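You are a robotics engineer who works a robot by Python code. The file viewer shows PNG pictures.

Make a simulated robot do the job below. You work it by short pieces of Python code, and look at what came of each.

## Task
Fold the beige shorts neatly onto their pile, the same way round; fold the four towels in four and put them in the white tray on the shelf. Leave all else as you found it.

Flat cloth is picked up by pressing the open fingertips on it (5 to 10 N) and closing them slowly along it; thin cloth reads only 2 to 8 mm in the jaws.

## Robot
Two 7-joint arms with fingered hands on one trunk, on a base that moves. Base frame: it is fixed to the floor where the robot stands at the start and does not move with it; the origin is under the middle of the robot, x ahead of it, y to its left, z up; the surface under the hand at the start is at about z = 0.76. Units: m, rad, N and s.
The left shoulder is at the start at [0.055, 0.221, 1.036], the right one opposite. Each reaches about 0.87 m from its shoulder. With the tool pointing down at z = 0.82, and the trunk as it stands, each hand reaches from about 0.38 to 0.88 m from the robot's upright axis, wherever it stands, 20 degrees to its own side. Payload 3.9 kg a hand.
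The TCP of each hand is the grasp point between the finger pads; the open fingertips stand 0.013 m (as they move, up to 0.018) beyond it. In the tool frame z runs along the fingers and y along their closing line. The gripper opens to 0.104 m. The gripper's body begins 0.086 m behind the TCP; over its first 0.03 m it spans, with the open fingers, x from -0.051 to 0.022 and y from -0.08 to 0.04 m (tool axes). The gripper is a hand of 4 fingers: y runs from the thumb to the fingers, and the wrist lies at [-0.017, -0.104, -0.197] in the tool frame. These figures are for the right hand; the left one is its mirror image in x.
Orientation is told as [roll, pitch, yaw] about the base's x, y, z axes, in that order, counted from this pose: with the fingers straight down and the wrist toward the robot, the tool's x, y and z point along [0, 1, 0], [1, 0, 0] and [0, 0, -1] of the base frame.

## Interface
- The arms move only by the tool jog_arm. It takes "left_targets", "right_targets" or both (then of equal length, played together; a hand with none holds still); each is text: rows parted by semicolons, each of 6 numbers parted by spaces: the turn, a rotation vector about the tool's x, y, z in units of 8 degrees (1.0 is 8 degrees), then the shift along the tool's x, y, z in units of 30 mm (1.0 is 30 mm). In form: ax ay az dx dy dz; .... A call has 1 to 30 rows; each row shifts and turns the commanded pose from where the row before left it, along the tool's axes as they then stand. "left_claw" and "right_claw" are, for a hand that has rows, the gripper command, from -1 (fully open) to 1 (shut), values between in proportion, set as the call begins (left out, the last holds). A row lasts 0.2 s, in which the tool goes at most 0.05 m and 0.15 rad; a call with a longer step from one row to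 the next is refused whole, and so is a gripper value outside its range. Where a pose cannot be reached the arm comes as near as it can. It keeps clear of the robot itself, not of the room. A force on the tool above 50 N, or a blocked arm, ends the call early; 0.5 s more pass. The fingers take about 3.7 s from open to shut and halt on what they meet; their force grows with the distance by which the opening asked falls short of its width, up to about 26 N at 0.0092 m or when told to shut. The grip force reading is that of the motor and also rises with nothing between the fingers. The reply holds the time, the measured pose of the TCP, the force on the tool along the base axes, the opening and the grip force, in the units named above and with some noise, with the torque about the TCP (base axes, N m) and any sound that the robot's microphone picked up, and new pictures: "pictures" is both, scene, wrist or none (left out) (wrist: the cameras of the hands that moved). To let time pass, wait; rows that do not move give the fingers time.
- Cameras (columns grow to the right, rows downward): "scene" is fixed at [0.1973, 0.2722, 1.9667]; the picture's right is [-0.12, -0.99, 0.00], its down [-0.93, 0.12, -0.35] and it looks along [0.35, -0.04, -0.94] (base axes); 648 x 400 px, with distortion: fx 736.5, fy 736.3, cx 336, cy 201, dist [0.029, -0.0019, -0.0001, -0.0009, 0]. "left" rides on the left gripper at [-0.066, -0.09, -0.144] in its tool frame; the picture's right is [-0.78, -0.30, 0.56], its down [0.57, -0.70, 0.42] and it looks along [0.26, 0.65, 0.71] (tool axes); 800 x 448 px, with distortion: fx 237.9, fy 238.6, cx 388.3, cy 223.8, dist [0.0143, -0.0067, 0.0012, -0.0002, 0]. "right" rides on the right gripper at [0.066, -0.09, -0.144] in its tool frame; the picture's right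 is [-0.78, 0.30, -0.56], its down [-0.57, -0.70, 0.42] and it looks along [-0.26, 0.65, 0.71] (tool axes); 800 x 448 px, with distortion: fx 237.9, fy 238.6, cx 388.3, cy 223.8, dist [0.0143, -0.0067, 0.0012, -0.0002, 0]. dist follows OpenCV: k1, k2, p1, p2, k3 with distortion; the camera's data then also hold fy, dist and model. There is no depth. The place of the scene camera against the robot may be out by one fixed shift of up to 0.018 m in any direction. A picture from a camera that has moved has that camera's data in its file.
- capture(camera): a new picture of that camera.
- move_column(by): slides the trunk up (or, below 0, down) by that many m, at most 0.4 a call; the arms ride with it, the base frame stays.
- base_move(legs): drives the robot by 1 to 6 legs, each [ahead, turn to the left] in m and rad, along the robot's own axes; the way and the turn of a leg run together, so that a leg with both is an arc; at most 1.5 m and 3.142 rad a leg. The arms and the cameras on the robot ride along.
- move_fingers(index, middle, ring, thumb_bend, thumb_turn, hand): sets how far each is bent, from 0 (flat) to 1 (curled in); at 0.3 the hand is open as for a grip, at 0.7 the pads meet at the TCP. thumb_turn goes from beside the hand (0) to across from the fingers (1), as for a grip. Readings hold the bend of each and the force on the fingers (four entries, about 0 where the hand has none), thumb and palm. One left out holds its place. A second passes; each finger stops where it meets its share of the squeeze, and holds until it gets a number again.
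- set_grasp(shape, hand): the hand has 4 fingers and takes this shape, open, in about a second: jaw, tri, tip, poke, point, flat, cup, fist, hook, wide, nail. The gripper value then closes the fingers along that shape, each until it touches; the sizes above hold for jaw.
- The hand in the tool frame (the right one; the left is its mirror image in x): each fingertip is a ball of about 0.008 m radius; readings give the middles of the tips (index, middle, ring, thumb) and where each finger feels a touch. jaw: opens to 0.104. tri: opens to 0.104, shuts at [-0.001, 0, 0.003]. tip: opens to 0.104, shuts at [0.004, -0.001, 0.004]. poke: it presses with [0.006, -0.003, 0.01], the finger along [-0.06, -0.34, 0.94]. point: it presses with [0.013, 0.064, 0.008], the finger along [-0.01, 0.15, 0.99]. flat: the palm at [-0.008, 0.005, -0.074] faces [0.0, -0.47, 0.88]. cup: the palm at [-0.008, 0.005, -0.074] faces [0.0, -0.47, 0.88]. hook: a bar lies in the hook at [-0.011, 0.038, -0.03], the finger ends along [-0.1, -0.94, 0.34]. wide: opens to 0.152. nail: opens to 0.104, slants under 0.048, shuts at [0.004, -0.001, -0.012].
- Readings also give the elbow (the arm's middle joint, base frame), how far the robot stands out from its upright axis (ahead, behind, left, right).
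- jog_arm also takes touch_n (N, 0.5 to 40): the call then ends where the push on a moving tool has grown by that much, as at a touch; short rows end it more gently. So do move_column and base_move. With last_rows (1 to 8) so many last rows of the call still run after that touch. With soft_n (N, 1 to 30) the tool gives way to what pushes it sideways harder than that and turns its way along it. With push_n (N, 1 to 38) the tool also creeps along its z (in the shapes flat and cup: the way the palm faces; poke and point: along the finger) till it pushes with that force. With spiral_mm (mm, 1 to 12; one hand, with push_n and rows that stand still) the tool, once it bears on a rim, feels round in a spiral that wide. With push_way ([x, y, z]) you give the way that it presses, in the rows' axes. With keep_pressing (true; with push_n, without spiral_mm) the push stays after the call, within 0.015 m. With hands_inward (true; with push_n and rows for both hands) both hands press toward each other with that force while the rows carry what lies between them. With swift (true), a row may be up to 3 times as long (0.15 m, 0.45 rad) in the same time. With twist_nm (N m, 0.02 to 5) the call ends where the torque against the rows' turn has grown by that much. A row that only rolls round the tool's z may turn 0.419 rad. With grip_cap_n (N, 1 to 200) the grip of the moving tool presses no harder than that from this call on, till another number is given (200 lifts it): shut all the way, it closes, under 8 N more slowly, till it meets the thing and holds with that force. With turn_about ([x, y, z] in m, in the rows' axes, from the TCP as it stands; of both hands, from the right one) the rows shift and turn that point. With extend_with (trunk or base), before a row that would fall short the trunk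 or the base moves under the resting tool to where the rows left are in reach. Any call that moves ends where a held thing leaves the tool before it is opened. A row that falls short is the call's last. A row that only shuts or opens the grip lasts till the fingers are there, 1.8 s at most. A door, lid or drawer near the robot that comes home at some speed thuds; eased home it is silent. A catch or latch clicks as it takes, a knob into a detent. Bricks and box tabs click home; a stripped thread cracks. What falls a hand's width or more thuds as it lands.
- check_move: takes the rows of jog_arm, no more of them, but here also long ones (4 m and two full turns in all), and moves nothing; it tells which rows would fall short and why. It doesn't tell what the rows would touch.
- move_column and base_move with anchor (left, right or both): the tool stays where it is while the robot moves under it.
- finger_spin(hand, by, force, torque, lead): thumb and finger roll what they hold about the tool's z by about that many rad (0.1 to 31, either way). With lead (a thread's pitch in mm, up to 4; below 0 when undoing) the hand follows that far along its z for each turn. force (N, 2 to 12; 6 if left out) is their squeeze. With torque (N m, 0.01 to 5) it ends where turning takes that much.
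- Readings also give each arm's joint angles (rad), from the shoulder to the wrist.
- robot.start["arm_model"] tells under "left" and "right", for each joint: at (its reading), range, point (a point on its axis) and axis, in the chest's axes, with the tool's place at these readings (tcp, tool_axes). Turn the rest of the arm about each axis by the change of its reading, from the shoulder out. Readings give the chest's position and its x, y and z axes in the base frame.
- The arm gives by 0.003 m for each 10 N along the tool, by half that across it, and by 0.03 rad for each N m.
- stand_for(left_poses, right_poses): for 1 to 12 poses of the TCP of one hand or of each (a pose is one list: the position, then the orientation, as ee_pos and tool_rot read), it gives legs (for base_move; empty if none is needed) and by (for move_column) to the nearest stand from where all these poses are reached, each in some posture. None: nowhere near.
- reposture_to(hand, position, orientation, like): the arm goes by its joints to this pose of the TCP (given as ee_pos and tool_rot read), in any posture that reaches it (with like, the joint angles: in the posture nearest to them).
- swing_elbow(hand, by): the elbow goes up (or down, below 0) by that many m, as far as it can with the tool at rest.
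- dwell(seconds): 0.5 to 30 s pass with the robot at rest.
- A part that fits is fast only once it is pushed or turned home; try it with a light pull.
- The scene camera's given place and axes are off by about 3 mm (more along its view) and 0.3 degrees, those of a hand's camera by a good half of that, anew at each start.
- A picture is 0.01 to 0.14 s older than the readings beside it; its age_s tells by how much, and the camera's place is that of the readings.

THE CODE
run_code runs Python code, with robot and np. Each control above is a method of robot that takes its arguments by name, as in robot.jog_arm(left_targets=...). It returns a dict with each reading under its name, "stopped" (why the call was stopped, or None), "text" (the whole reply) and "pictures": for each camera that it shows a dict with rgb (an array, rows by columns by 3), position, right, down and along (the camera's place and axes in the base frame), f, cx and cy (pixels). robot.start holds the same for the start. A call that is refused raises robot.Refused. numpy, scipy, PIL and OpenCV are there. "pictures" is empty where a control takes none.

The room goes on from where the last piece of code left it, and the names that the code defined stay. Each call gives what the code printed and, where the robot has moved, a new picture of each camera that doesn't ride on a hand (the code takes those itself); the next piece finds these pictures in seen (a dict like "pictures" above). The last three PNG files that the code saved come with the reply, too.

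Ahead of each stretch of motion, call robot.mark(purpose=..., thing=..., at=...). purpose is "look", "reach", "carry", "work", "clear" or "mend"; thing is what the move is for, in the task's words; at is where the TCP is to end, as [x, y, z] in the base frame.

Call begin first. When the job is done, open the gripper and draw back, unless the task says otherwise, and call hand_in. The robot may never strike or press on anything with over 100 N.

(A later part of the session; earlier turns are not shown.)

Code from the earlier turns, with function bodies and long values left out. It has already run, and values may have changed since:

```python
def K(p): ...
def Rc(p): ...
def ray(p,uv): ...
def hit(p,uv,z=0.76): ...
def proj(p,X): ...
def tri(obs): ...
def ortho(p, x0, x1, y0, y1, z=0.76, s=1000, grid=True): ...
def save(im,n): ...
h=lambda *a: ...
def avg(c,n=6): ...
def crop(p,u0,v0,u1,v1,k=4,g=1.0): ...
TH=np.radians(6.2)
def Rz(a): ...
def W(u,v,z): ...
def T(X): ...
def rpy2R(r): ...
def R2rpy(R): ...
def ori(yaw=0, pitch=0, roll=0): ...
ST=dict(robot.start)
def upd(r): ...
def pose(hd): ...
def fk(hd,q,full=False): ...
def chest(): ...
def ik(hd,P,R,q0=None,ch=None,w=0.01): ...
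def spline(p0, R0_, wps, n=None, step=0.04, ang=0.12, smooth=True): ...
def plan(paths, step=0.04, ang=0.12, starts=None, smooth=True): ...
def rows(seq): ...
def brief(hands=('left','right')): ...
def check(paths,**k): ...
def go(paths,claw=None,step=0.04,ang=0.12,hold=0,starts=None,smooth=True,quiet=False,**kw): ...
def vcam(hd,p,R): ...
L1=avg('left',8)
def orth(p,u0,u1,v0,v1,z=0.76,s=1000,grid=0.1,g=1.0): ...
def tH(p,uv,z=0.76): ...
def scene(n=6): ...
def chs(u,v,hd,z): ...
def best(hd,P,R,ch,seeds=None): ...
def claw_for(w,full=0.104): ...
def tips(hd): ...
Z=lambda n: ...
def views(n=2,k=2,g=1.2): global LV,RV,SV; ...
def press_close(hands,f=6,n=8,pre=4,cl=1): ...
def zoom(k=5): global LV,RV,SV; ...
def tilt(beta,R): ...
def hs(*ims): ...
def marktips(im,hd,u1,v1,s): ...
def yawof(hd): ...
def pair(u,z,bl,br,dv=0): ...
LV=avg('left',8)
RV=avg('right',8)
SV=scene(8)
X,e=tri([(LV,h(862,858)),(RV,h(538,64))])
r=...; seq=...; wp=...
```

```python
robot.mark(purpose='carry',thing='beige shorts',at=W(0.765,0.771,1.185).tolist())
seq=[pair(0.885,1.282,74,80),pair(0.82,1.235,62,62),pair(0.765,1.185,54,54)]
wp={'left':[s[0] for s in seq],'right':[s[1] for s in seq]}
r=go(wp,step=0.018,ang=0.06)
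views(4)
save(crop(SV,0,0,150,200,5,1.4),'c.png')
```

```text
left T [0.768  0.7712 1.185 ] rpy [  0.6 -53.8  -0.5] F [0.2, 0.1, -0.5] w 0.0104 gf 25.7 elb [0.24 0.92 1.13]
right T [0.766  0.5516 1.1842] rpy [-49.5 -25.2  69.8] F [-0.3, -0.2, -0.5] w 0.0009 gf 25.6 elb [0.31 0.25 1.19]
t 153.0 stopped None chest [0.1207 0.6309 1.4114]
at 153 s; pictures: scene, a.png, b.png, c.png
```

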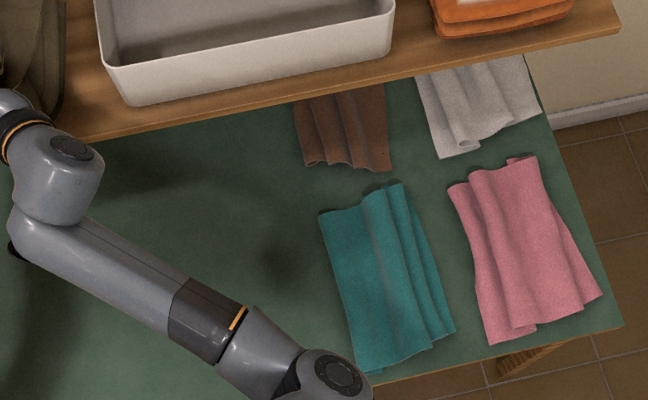

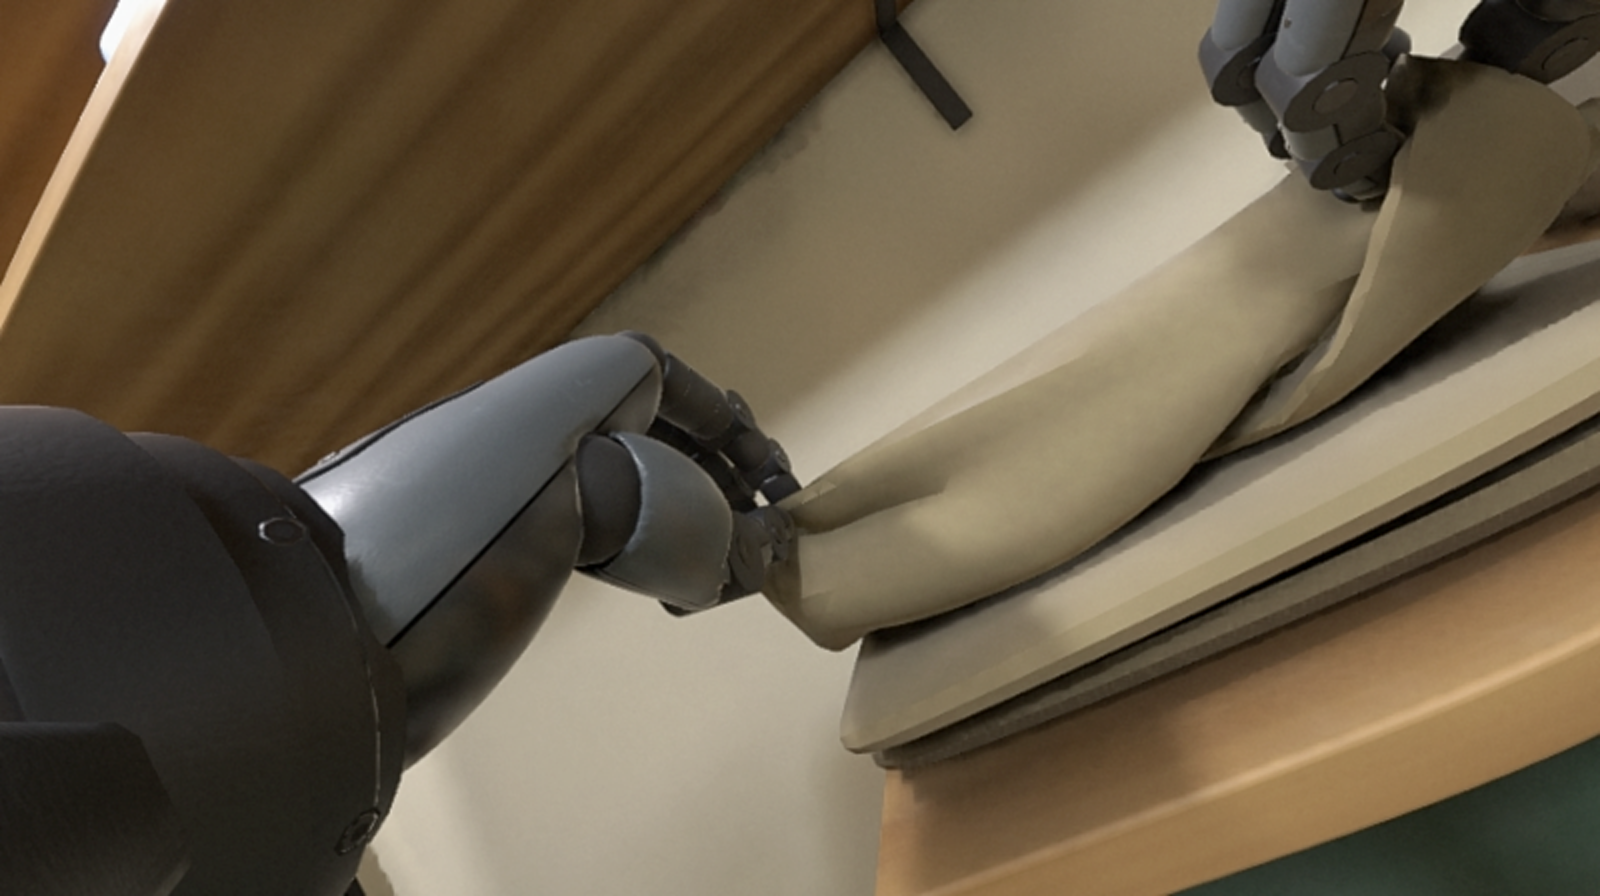

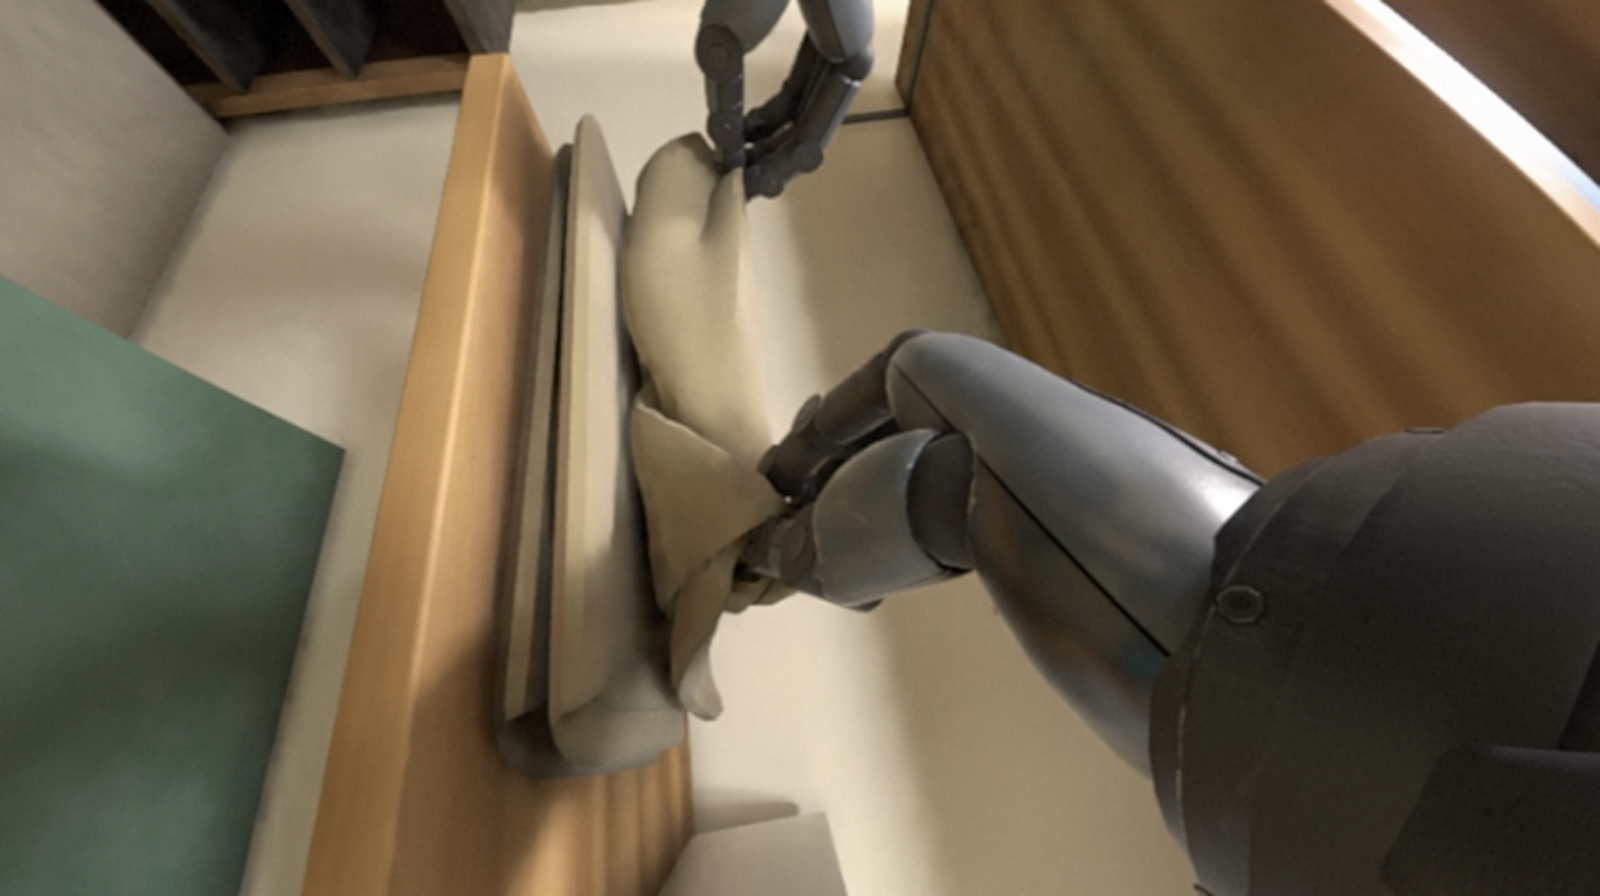

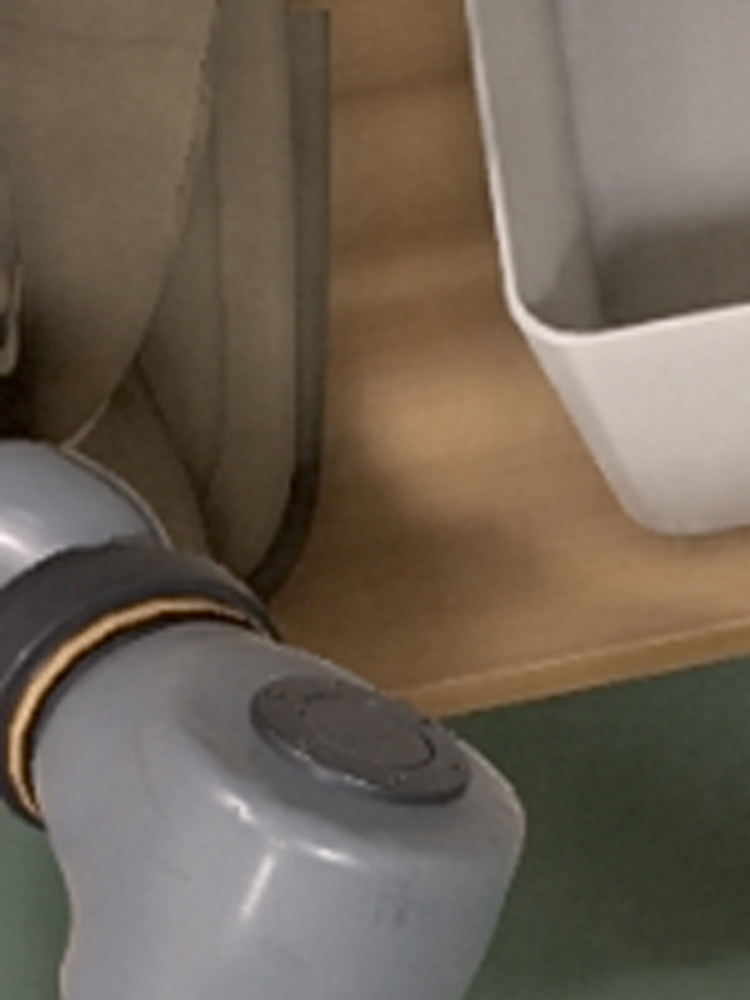

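```python
robot.mark(purpose='carry',thing='beige shorts',at=W(0.738,0.768,1.153).tolist())
r=go({'left':[(W(0.741,0.768,1.153),tilt(50,ori(0)))],'right':[(W(0.735,0.546,1.155),tilt(46,ori(58)))]},step=0.012,ang=0.05)
robot.mark(purpose='clear',thing='beige shorts',at=W(0.66,0.768,1.19).tolist())
r=go({'left':[(W(0.739,0.768,1.156),tilt(50,ori(0)))],'right':[(W(0.735,0.538,1.157),tilt(44,ori(58)))]},claw={'left':claw_for(0.04),'right':claw_for(0.04)},hold=2)
r=go({'left':[(W(0.715,0.768,1.158),tilt(46,ori(0))),(W(0.68,0.768,1.175),tilt(40,ori(0))),(W(0.66,0.765,1.25),tilt(25,ori(10)))],
      'right':[(W(0.728,0.495,1.157),tilt(40,ori(58))),(W(0.70,0.465,1.175),tilt(35,ori(50))),(W(0.66,0.48,1.27),tilt(15,ori(15)))]},step=0.02,ang=0.1)
views(4)
save(crop(SV,0,0,150,200,5,1.4),'c.png')
```

```text
left T [0.7407 0.7677 1.1537] rpy [  0. -50.  -0.] F [0.6, 0.0, 0.2] w 0.0104 gf 25.7 elb [0.21 0.92 1.13]
right T [0.7335 0.5462 1.1557] rpy [-41.2 -22.7  66.9] F [1.0, 1.2, 0.1] w 0.0012 gf 26.0 elb [0.29 0.23 1.2 ]
t 154.2 stopped None chest [0.1197 0.6305 1.4114]
left T [0.7397 0.7684 1.1552] rpy [ -0.  -49.9   0. ] F [0.1, 0.5, -0.3] w 0.0368 gf 4.0 elb [0.21 0.92 1.13]
right T [0.7372 0.5385 1.1562] rpy [-39.4 -21.5  65.8] F [-0.9, -0.9, 0.2] w 0.0415 gf 0.2 elb [0.3  0.23 1.21]
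t 156.0 stopped None chest [0.1198 0.6304 1.4114]
left T [0.7082 0.7681 1.159 ] rpy [ -0.3 -44.9   0.3] F [-0.1, 0.4, -0.4] w 0.0406 gf 0.0 elb [0.2  0.93 1.13]
right T [0.7229 0.4873 1.1591] rpy [-33.9 -20.4  62.3] F [-0.3, -0.3, -0.5] w 0.0412 gf 0.0 elb [0.28 0.19 1.25]
t 157.3 stopped stopped in row 3 (left hand): the held thing left the tool; the commanded pose is now the measured one chest [0.1202 0.6307 1.4114]
!! left short by 0.103
!! right short by 0.1277
at 157 s; pictures: scene, a.png, b.png, c.png
```

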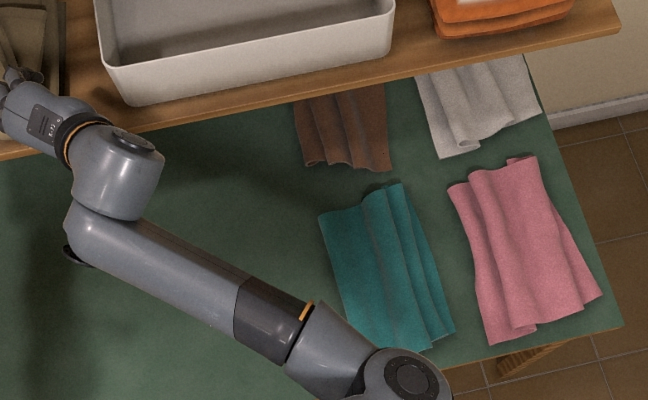

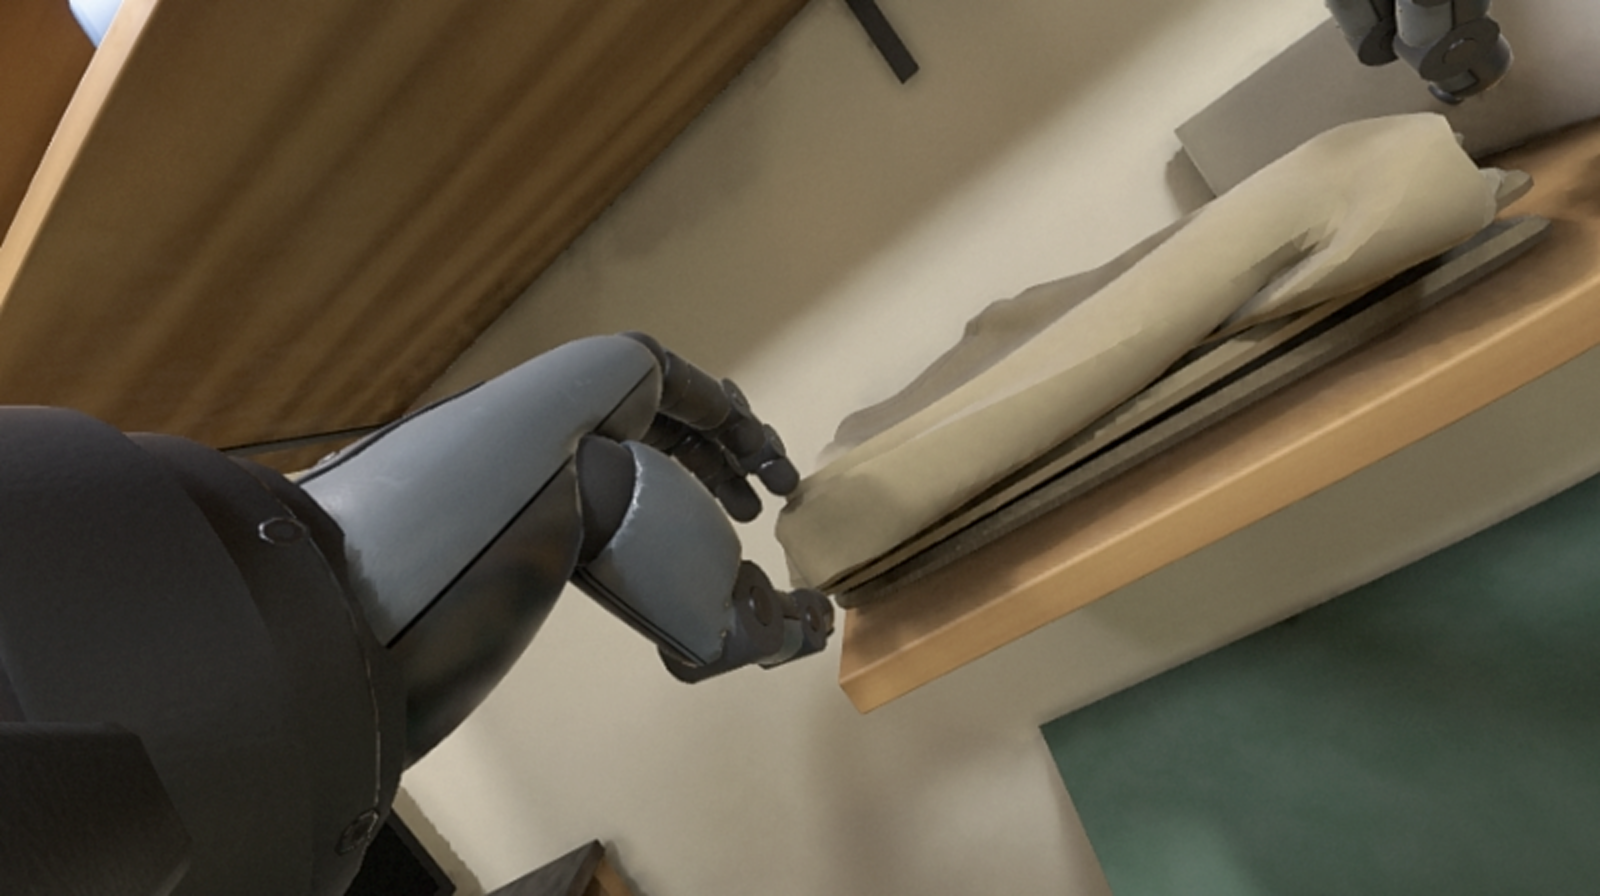

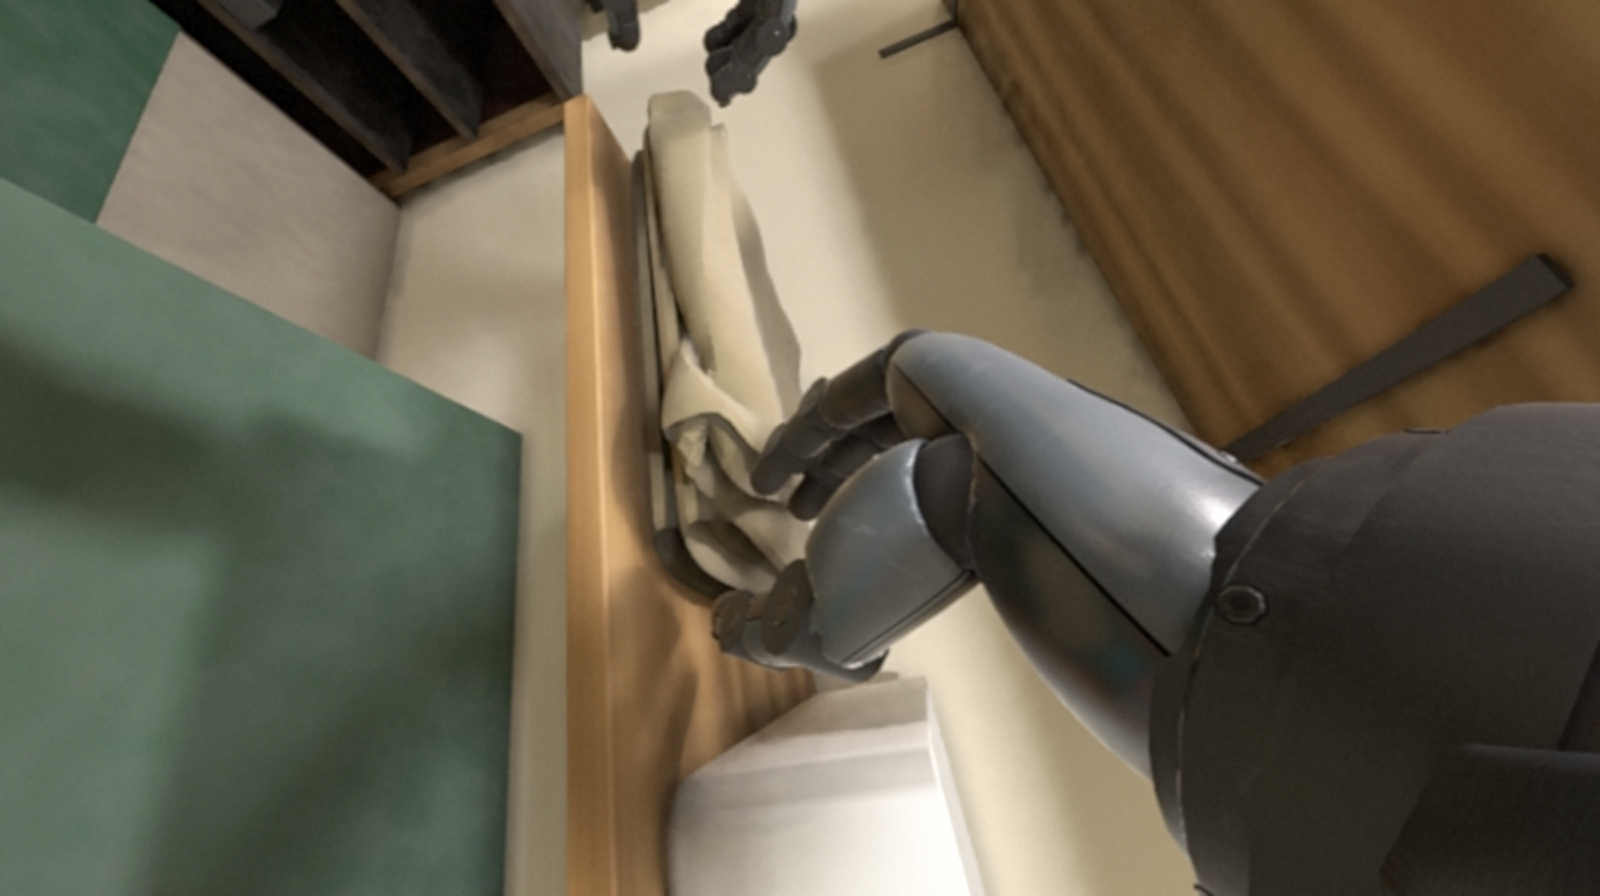

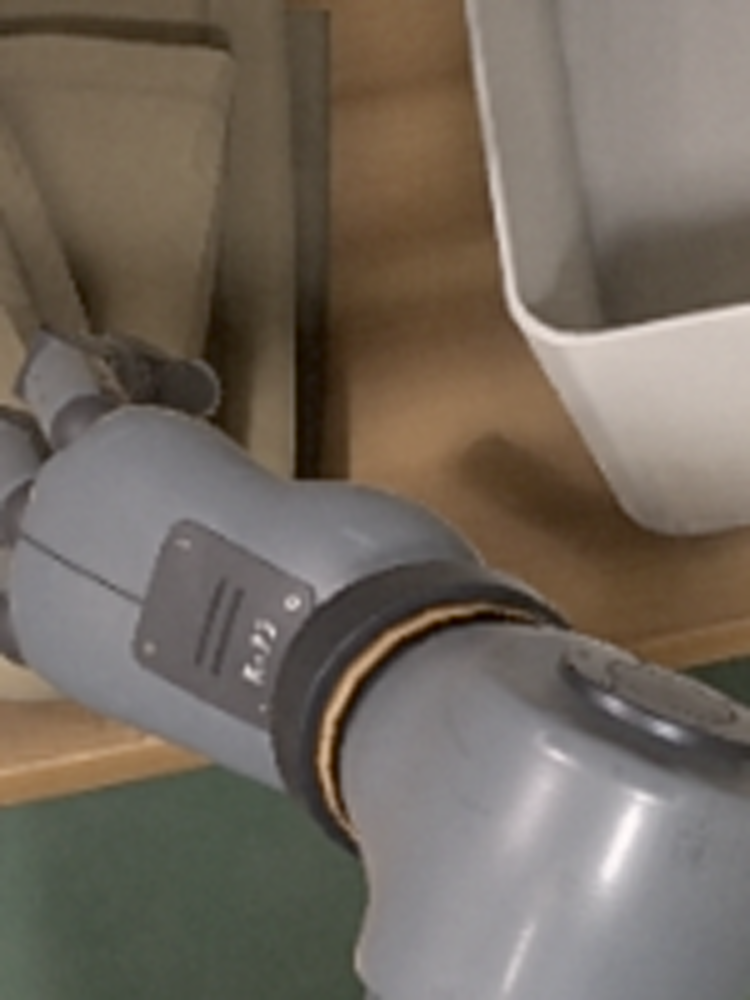

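```python
robot.mark(purpose='clear',thing='beige shorts',at=W(0.63,0.78,1.27).tolist())
r=go({'left':[(W(0.675,0.77,1.18),tilt(38,ori(0))),(W(0.635,0.79,1.27),tilt(15,ori(10)))],
      'right':[(W(0.69,0.465,1.185),tilt(32,ori(45))),(W(0.635,0.48,1.28),tilt(12,ori(-12)))]},step=0.03,ang=0.12)
views(6)
save(hs(orth(LV,0.68,1.08,0.44,0.84,1.145,1900,0.05,1.2),orth(RV,0.68,1.08,0.44,0.84,1.145,1900,0.05,1.2)),'c.png')
```

```text
left T [0.634  0.79   1.2706] rpy [ -2.8 -14.8  10.3] F [-0.4, 0.4, -0.2] w 0.0406 gf 0.0 elb [0.31 0.9  1.15]
right T [0.6337 0.4796 1.2808] rpy [  2.6 -11.8 -12.5] F [-0.2, -0.3, -0.5] w 0.0412 gf 0.1 elb [0.35 0.28 1.2 ]
t 160.2 stopped None chest [0.1194 0.6305 1.4113]
at 160 s; pictures: scene, a.png, b.png, c.png
```

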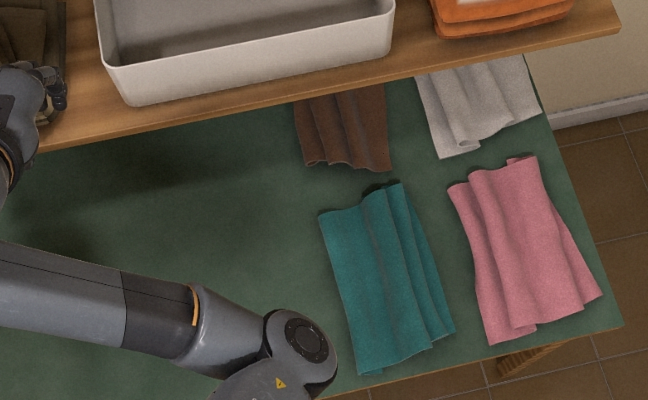

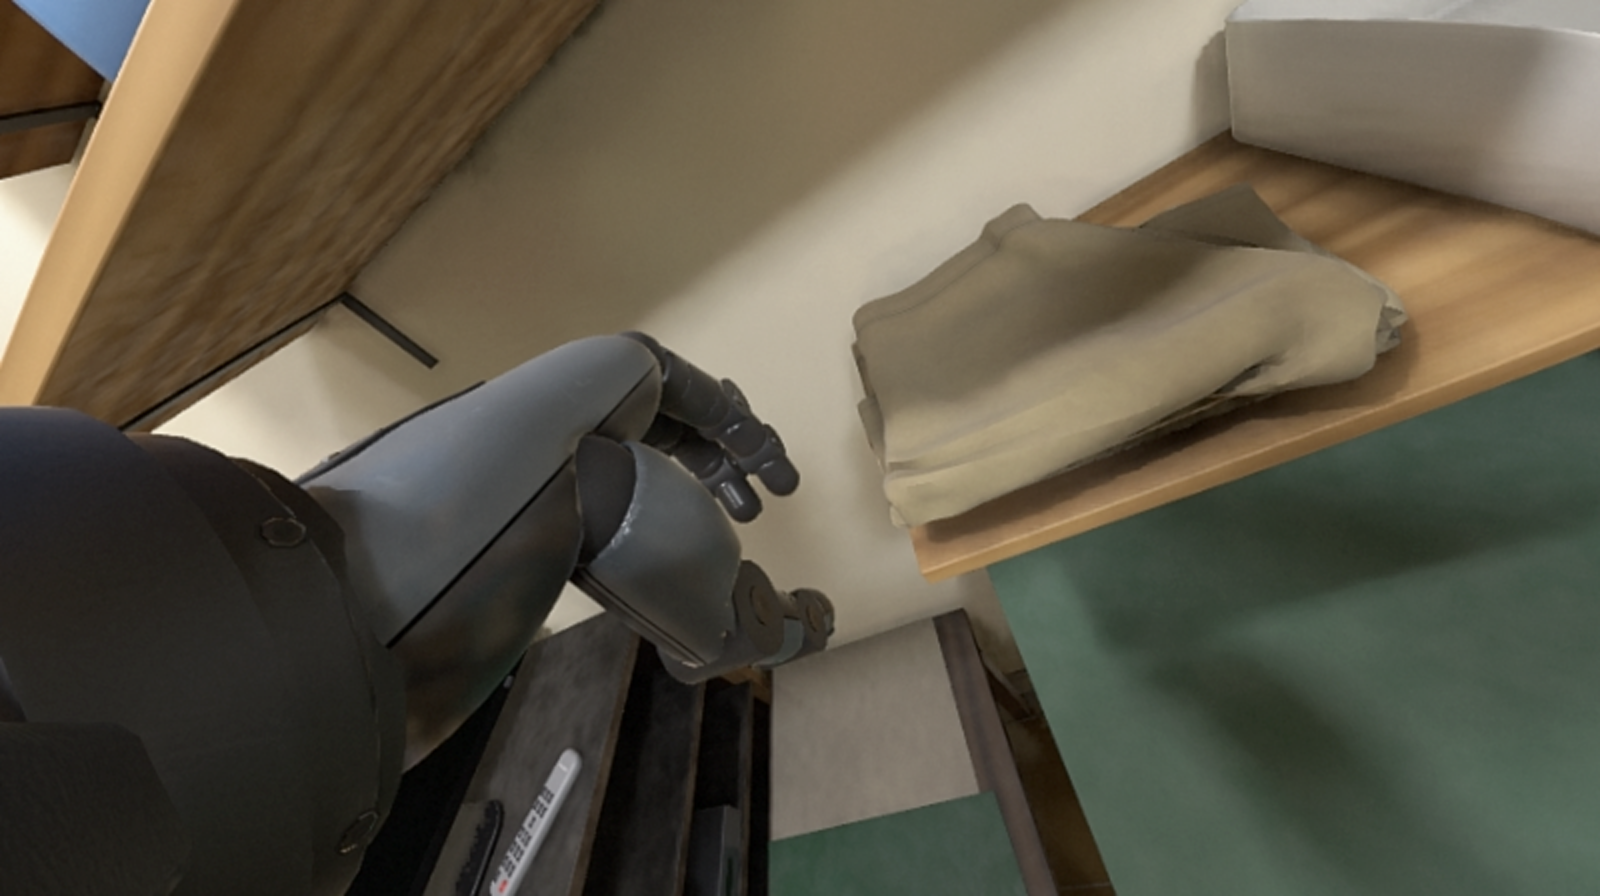

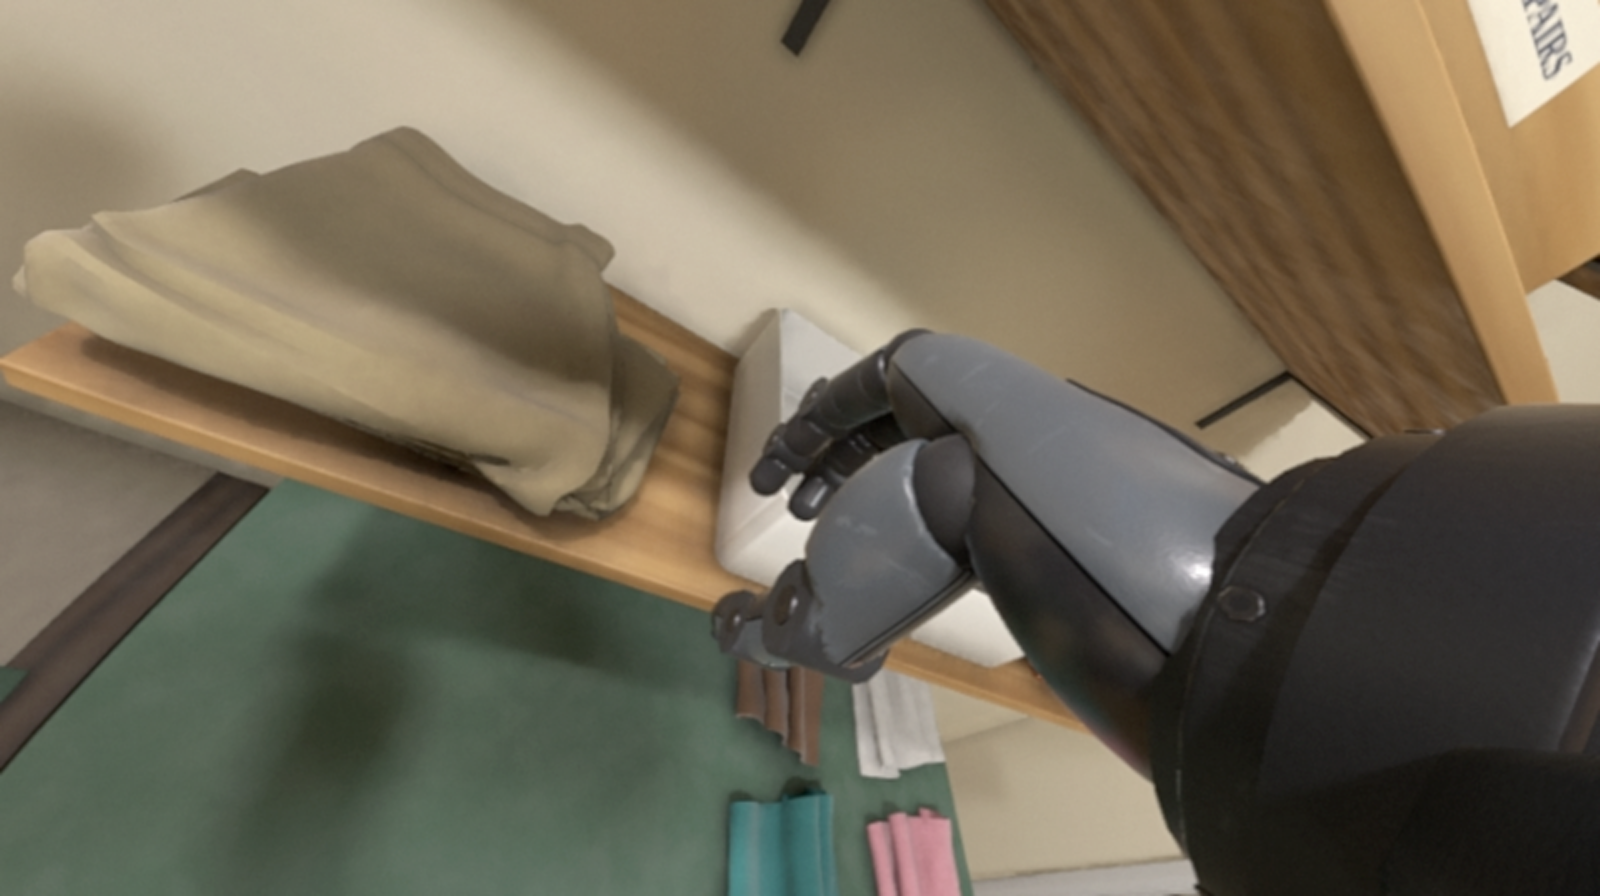

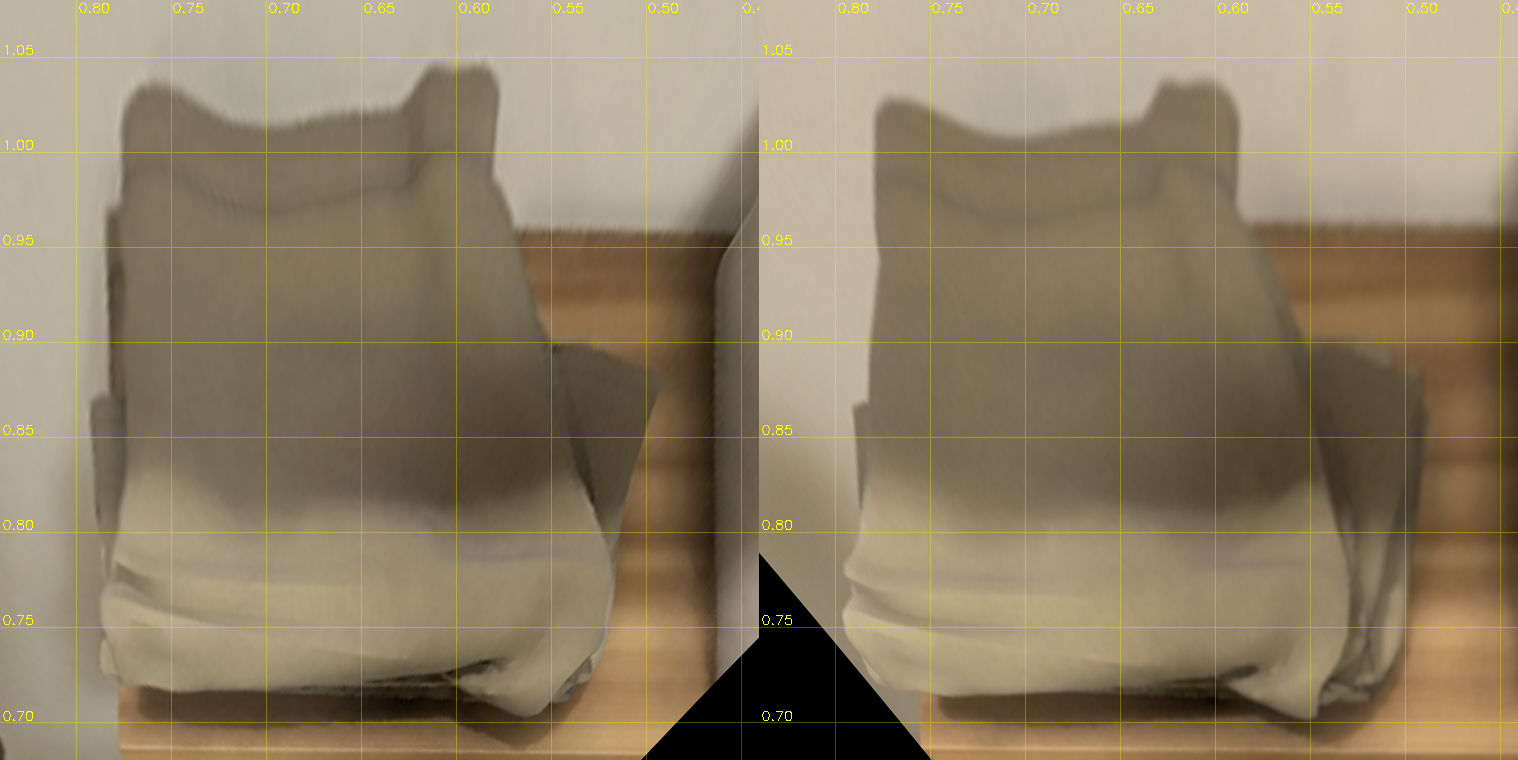

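```python
for n,a,b in [('waist L',h(857,312),h(400,128)),('waist R',h(1028,205),h(612,245)),('hem R',h(1251,185),h(680,380)),('fold R',h(1372,368),h(543,515)),('tray back-left rim',h(1227,18),h(781,310)),('tray back-left foot',h(1233,135),h(733,385))]:
    X,e=tri([(LV,a),(RV,b)]);print(n,T(X).round(3),np.round(e,3))
keys=[('right',(0.43,0.01,0.773),ori(0)),('left',(0.40,0.13,0.773),ori(-30)),('right',(0.43,-0.235,0.773),ori(0)),('left',(0.40,-0.06,0.773),ori(-40)),
('right',(0.735,0.05,0.773),ori(20)),('left',(0.76,0.15,0.773),ori(-30)),('right',(0.78,-0.24,0.773),ori(20)),('left',(0.735,-0.065,0.773),ori(-30)),
('left',(0.48,0.40,1.07),ori(-30)),('right',(0.48,0.04,1.07),ori(30)),('left',(0.96,0.32,1.13),ori(0,20)),('left',(0.96,0.14,1.13),ori(0,20)),('right',(0.96,0.14,1.13),ori(0,20))]
for st in [(0.0,0.12,0,1.25),(0.06,0.12,0,1.3),(0.11,0.12,0,1.3),(0.11,0.12,0,1.22)]:
    print(st,[ (round(best(hd,W(*p),R,chs(*st),[[0.3,0.6,-0.4,1.6,0.2,-1.0,0.8],[0.8,0.4,-0.8,1.0,0.5,-0.8,0.6]])[0],3)) for hd,p,R in keys])
```

```text
waist L [0.98  0.762 1.165] [0.002 0.002]
waist R [0.983 0.59  1.168] [0.002 0.002]
hem R [0.882 0.489 1.141] [0.001 0.001]
fold R [0.714 0.548 1.13 ] [0.001 0.001]
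tray back-left rim [1.021 0.411 1.192] [0.002 0.002]
tray back-left foot [1.014 0.409 1.09 ] [0.013 0.013]
(0.0, 0.12, 0, 1.25) [np.float64(0.0), np.float64(0.0), np.float64(0.0), np.float64(0.0), np.float64(0.0), np.float64(0.029), np.float64(0.055), np.float64(0.088), np.float64(0.0), np.float64(0.0), np.float64(0.069), np.float64(0.095), np.float64(0.107)]
(0.06, 0.12, 0, 1.3) [np.float64(0.0), np.float64(0.0), np.float64(0.0), np.float64(0.0), np.float64(0.0), np.float64(0.001), np.float64(0.026), np.float64(0.062), np.float64(0.001), np.float64(0.0), np.float64(0.003), np.float64(0.03), np.float64(0.044)]
(0.11, 0.12, 0, 1.3) [np.float64(0.0), np.float64(0.0), np.float64(0.0), np.float64(0.0), np.float64(0.0), np.float64(0.0), np.float64(0.0), np.float64(0.021), np.float64(0.045), np.float64(0.016), np.float64(0.0), np.float64(0.0), np.float64(0.0)]
(0.11, 0.12, 0, 1.22) [np.float64(0.0), np.float64(0.0), np.float64(0.0), np.float64(0.0), np.float64(0.0), np.float64(0.0), np.float64(0.0), np.float64(0.0), np.float64(0.044), np.float64(0.083), np.float64(0.0), np.float64(0.0), np.float64(0.0)]
at 160 s; pictures: none, as the robot has not moved
```

```python
def reach(hd,pts,off=(0,0,0)):
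    seq=[pose(hd)]+[(W(*(np.array(p)+off)),R) for p,R in pts]
    r=robot.check_move(**{hd+'_targets':';'.join(rows(seq))});print(hd,pts[-1][0],r['text'].split('\n')[0][:400])
for du in (0.01,0.06):
  for dz in (0.16,):
    off=(du,0.51,dz)
    reach('right',[((0.5,0.0,0.95),ori(0)),((0.42,0.01,0.773),ori(0))],off)
    reach('left',[((0.5,0.2,0.95),ori(-30)),((0.40,0.13,0.773),ori(-30))],off)
    reach('left',[((0.5,0.2,0.95),ori(-30)),((0.40,-0.06,0.773),ori(-40))],off)
    reach('left',[((0.53,0.40,1.07),ori(-30))],off)
    reach('right',[((0.53,0.04,1.07),ori(30))],off)
```

```text
right (0.42, 0.01, 0.773) every row is in reach
left (0.4, 0.13, 0.773) every row is in reach
left (0.4, -0.06, 0.773) every row is in reach
left (0.53, 0.4, 1.07) left hand would fall short: row 1 (row 1: joint 4, 6 at its end (1 is at the shoulder); short by 0.049 m and 0.244 rad; another posture of the arm reaches the last pose; with extend_with the robot looks for a place from which the rows are in reach)
right (0.53, 0.04, 1.07) every row is in reach
right (0.42, 0.01, 0.773) every row is in reach
left (0.4, 0.13, 0.773) every row is in reach
left (0.4, -0.06, 0.773) every row is in reach
left (0.53, 0.4, 1.07) every row is in reach
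right (0.53, 0.04, 1.07) every row is in reach
at 160 s; pictures: scene
```

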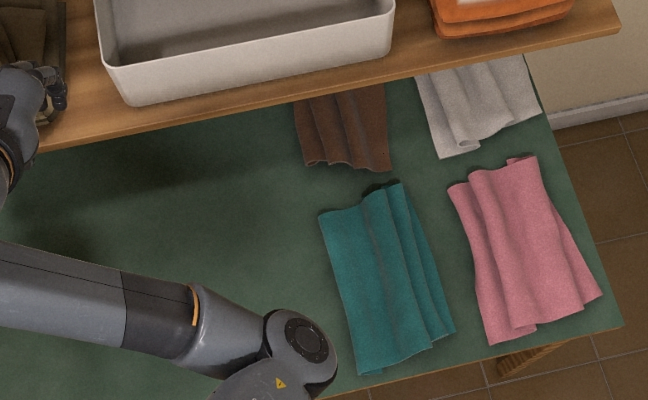

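```python
robot.mark(purpose='reach',thing='teal towel',at=W(0.43,0.01,0.80).tolist())
r=upd(robot.base_move(legs=[[-0.06,0],[0,-np.pi/2],[0.51,0],[0,np.pi/2]]));brief();print(ST['robot x, y, heading'],np.degrees(ST['robot x, y, heading'][2]-TH))
views(4)
save(orth(SV,0.33,0.92,-0.3,0.35,0.765,1800,0.05,1.2),'c.png')
```

```text
left T [0.5829 0.2898 1.2706] rpy [ -2.8 -14.8  11.2] F [-0.2, 0.3, -0.2] w 0.0406 gf 0.1 elb [0.26 0.4  1.15]
right T [ 0.5886 -0.0209  1.2802] rpy [  2.5 -11.8 -11.4] F [0.4, 0.2, -0.1] w 0.0412 gf 0.0 elb [ 0.31 -0.22  1.2 ]
t 171.6 stopped None chest [0.0715 0.1223 1.4115]
[0.0588, 0.1323, 0.134] 1.4776344547530318
at 172 s; pictures: scene, a.png, b.png, c.png
```

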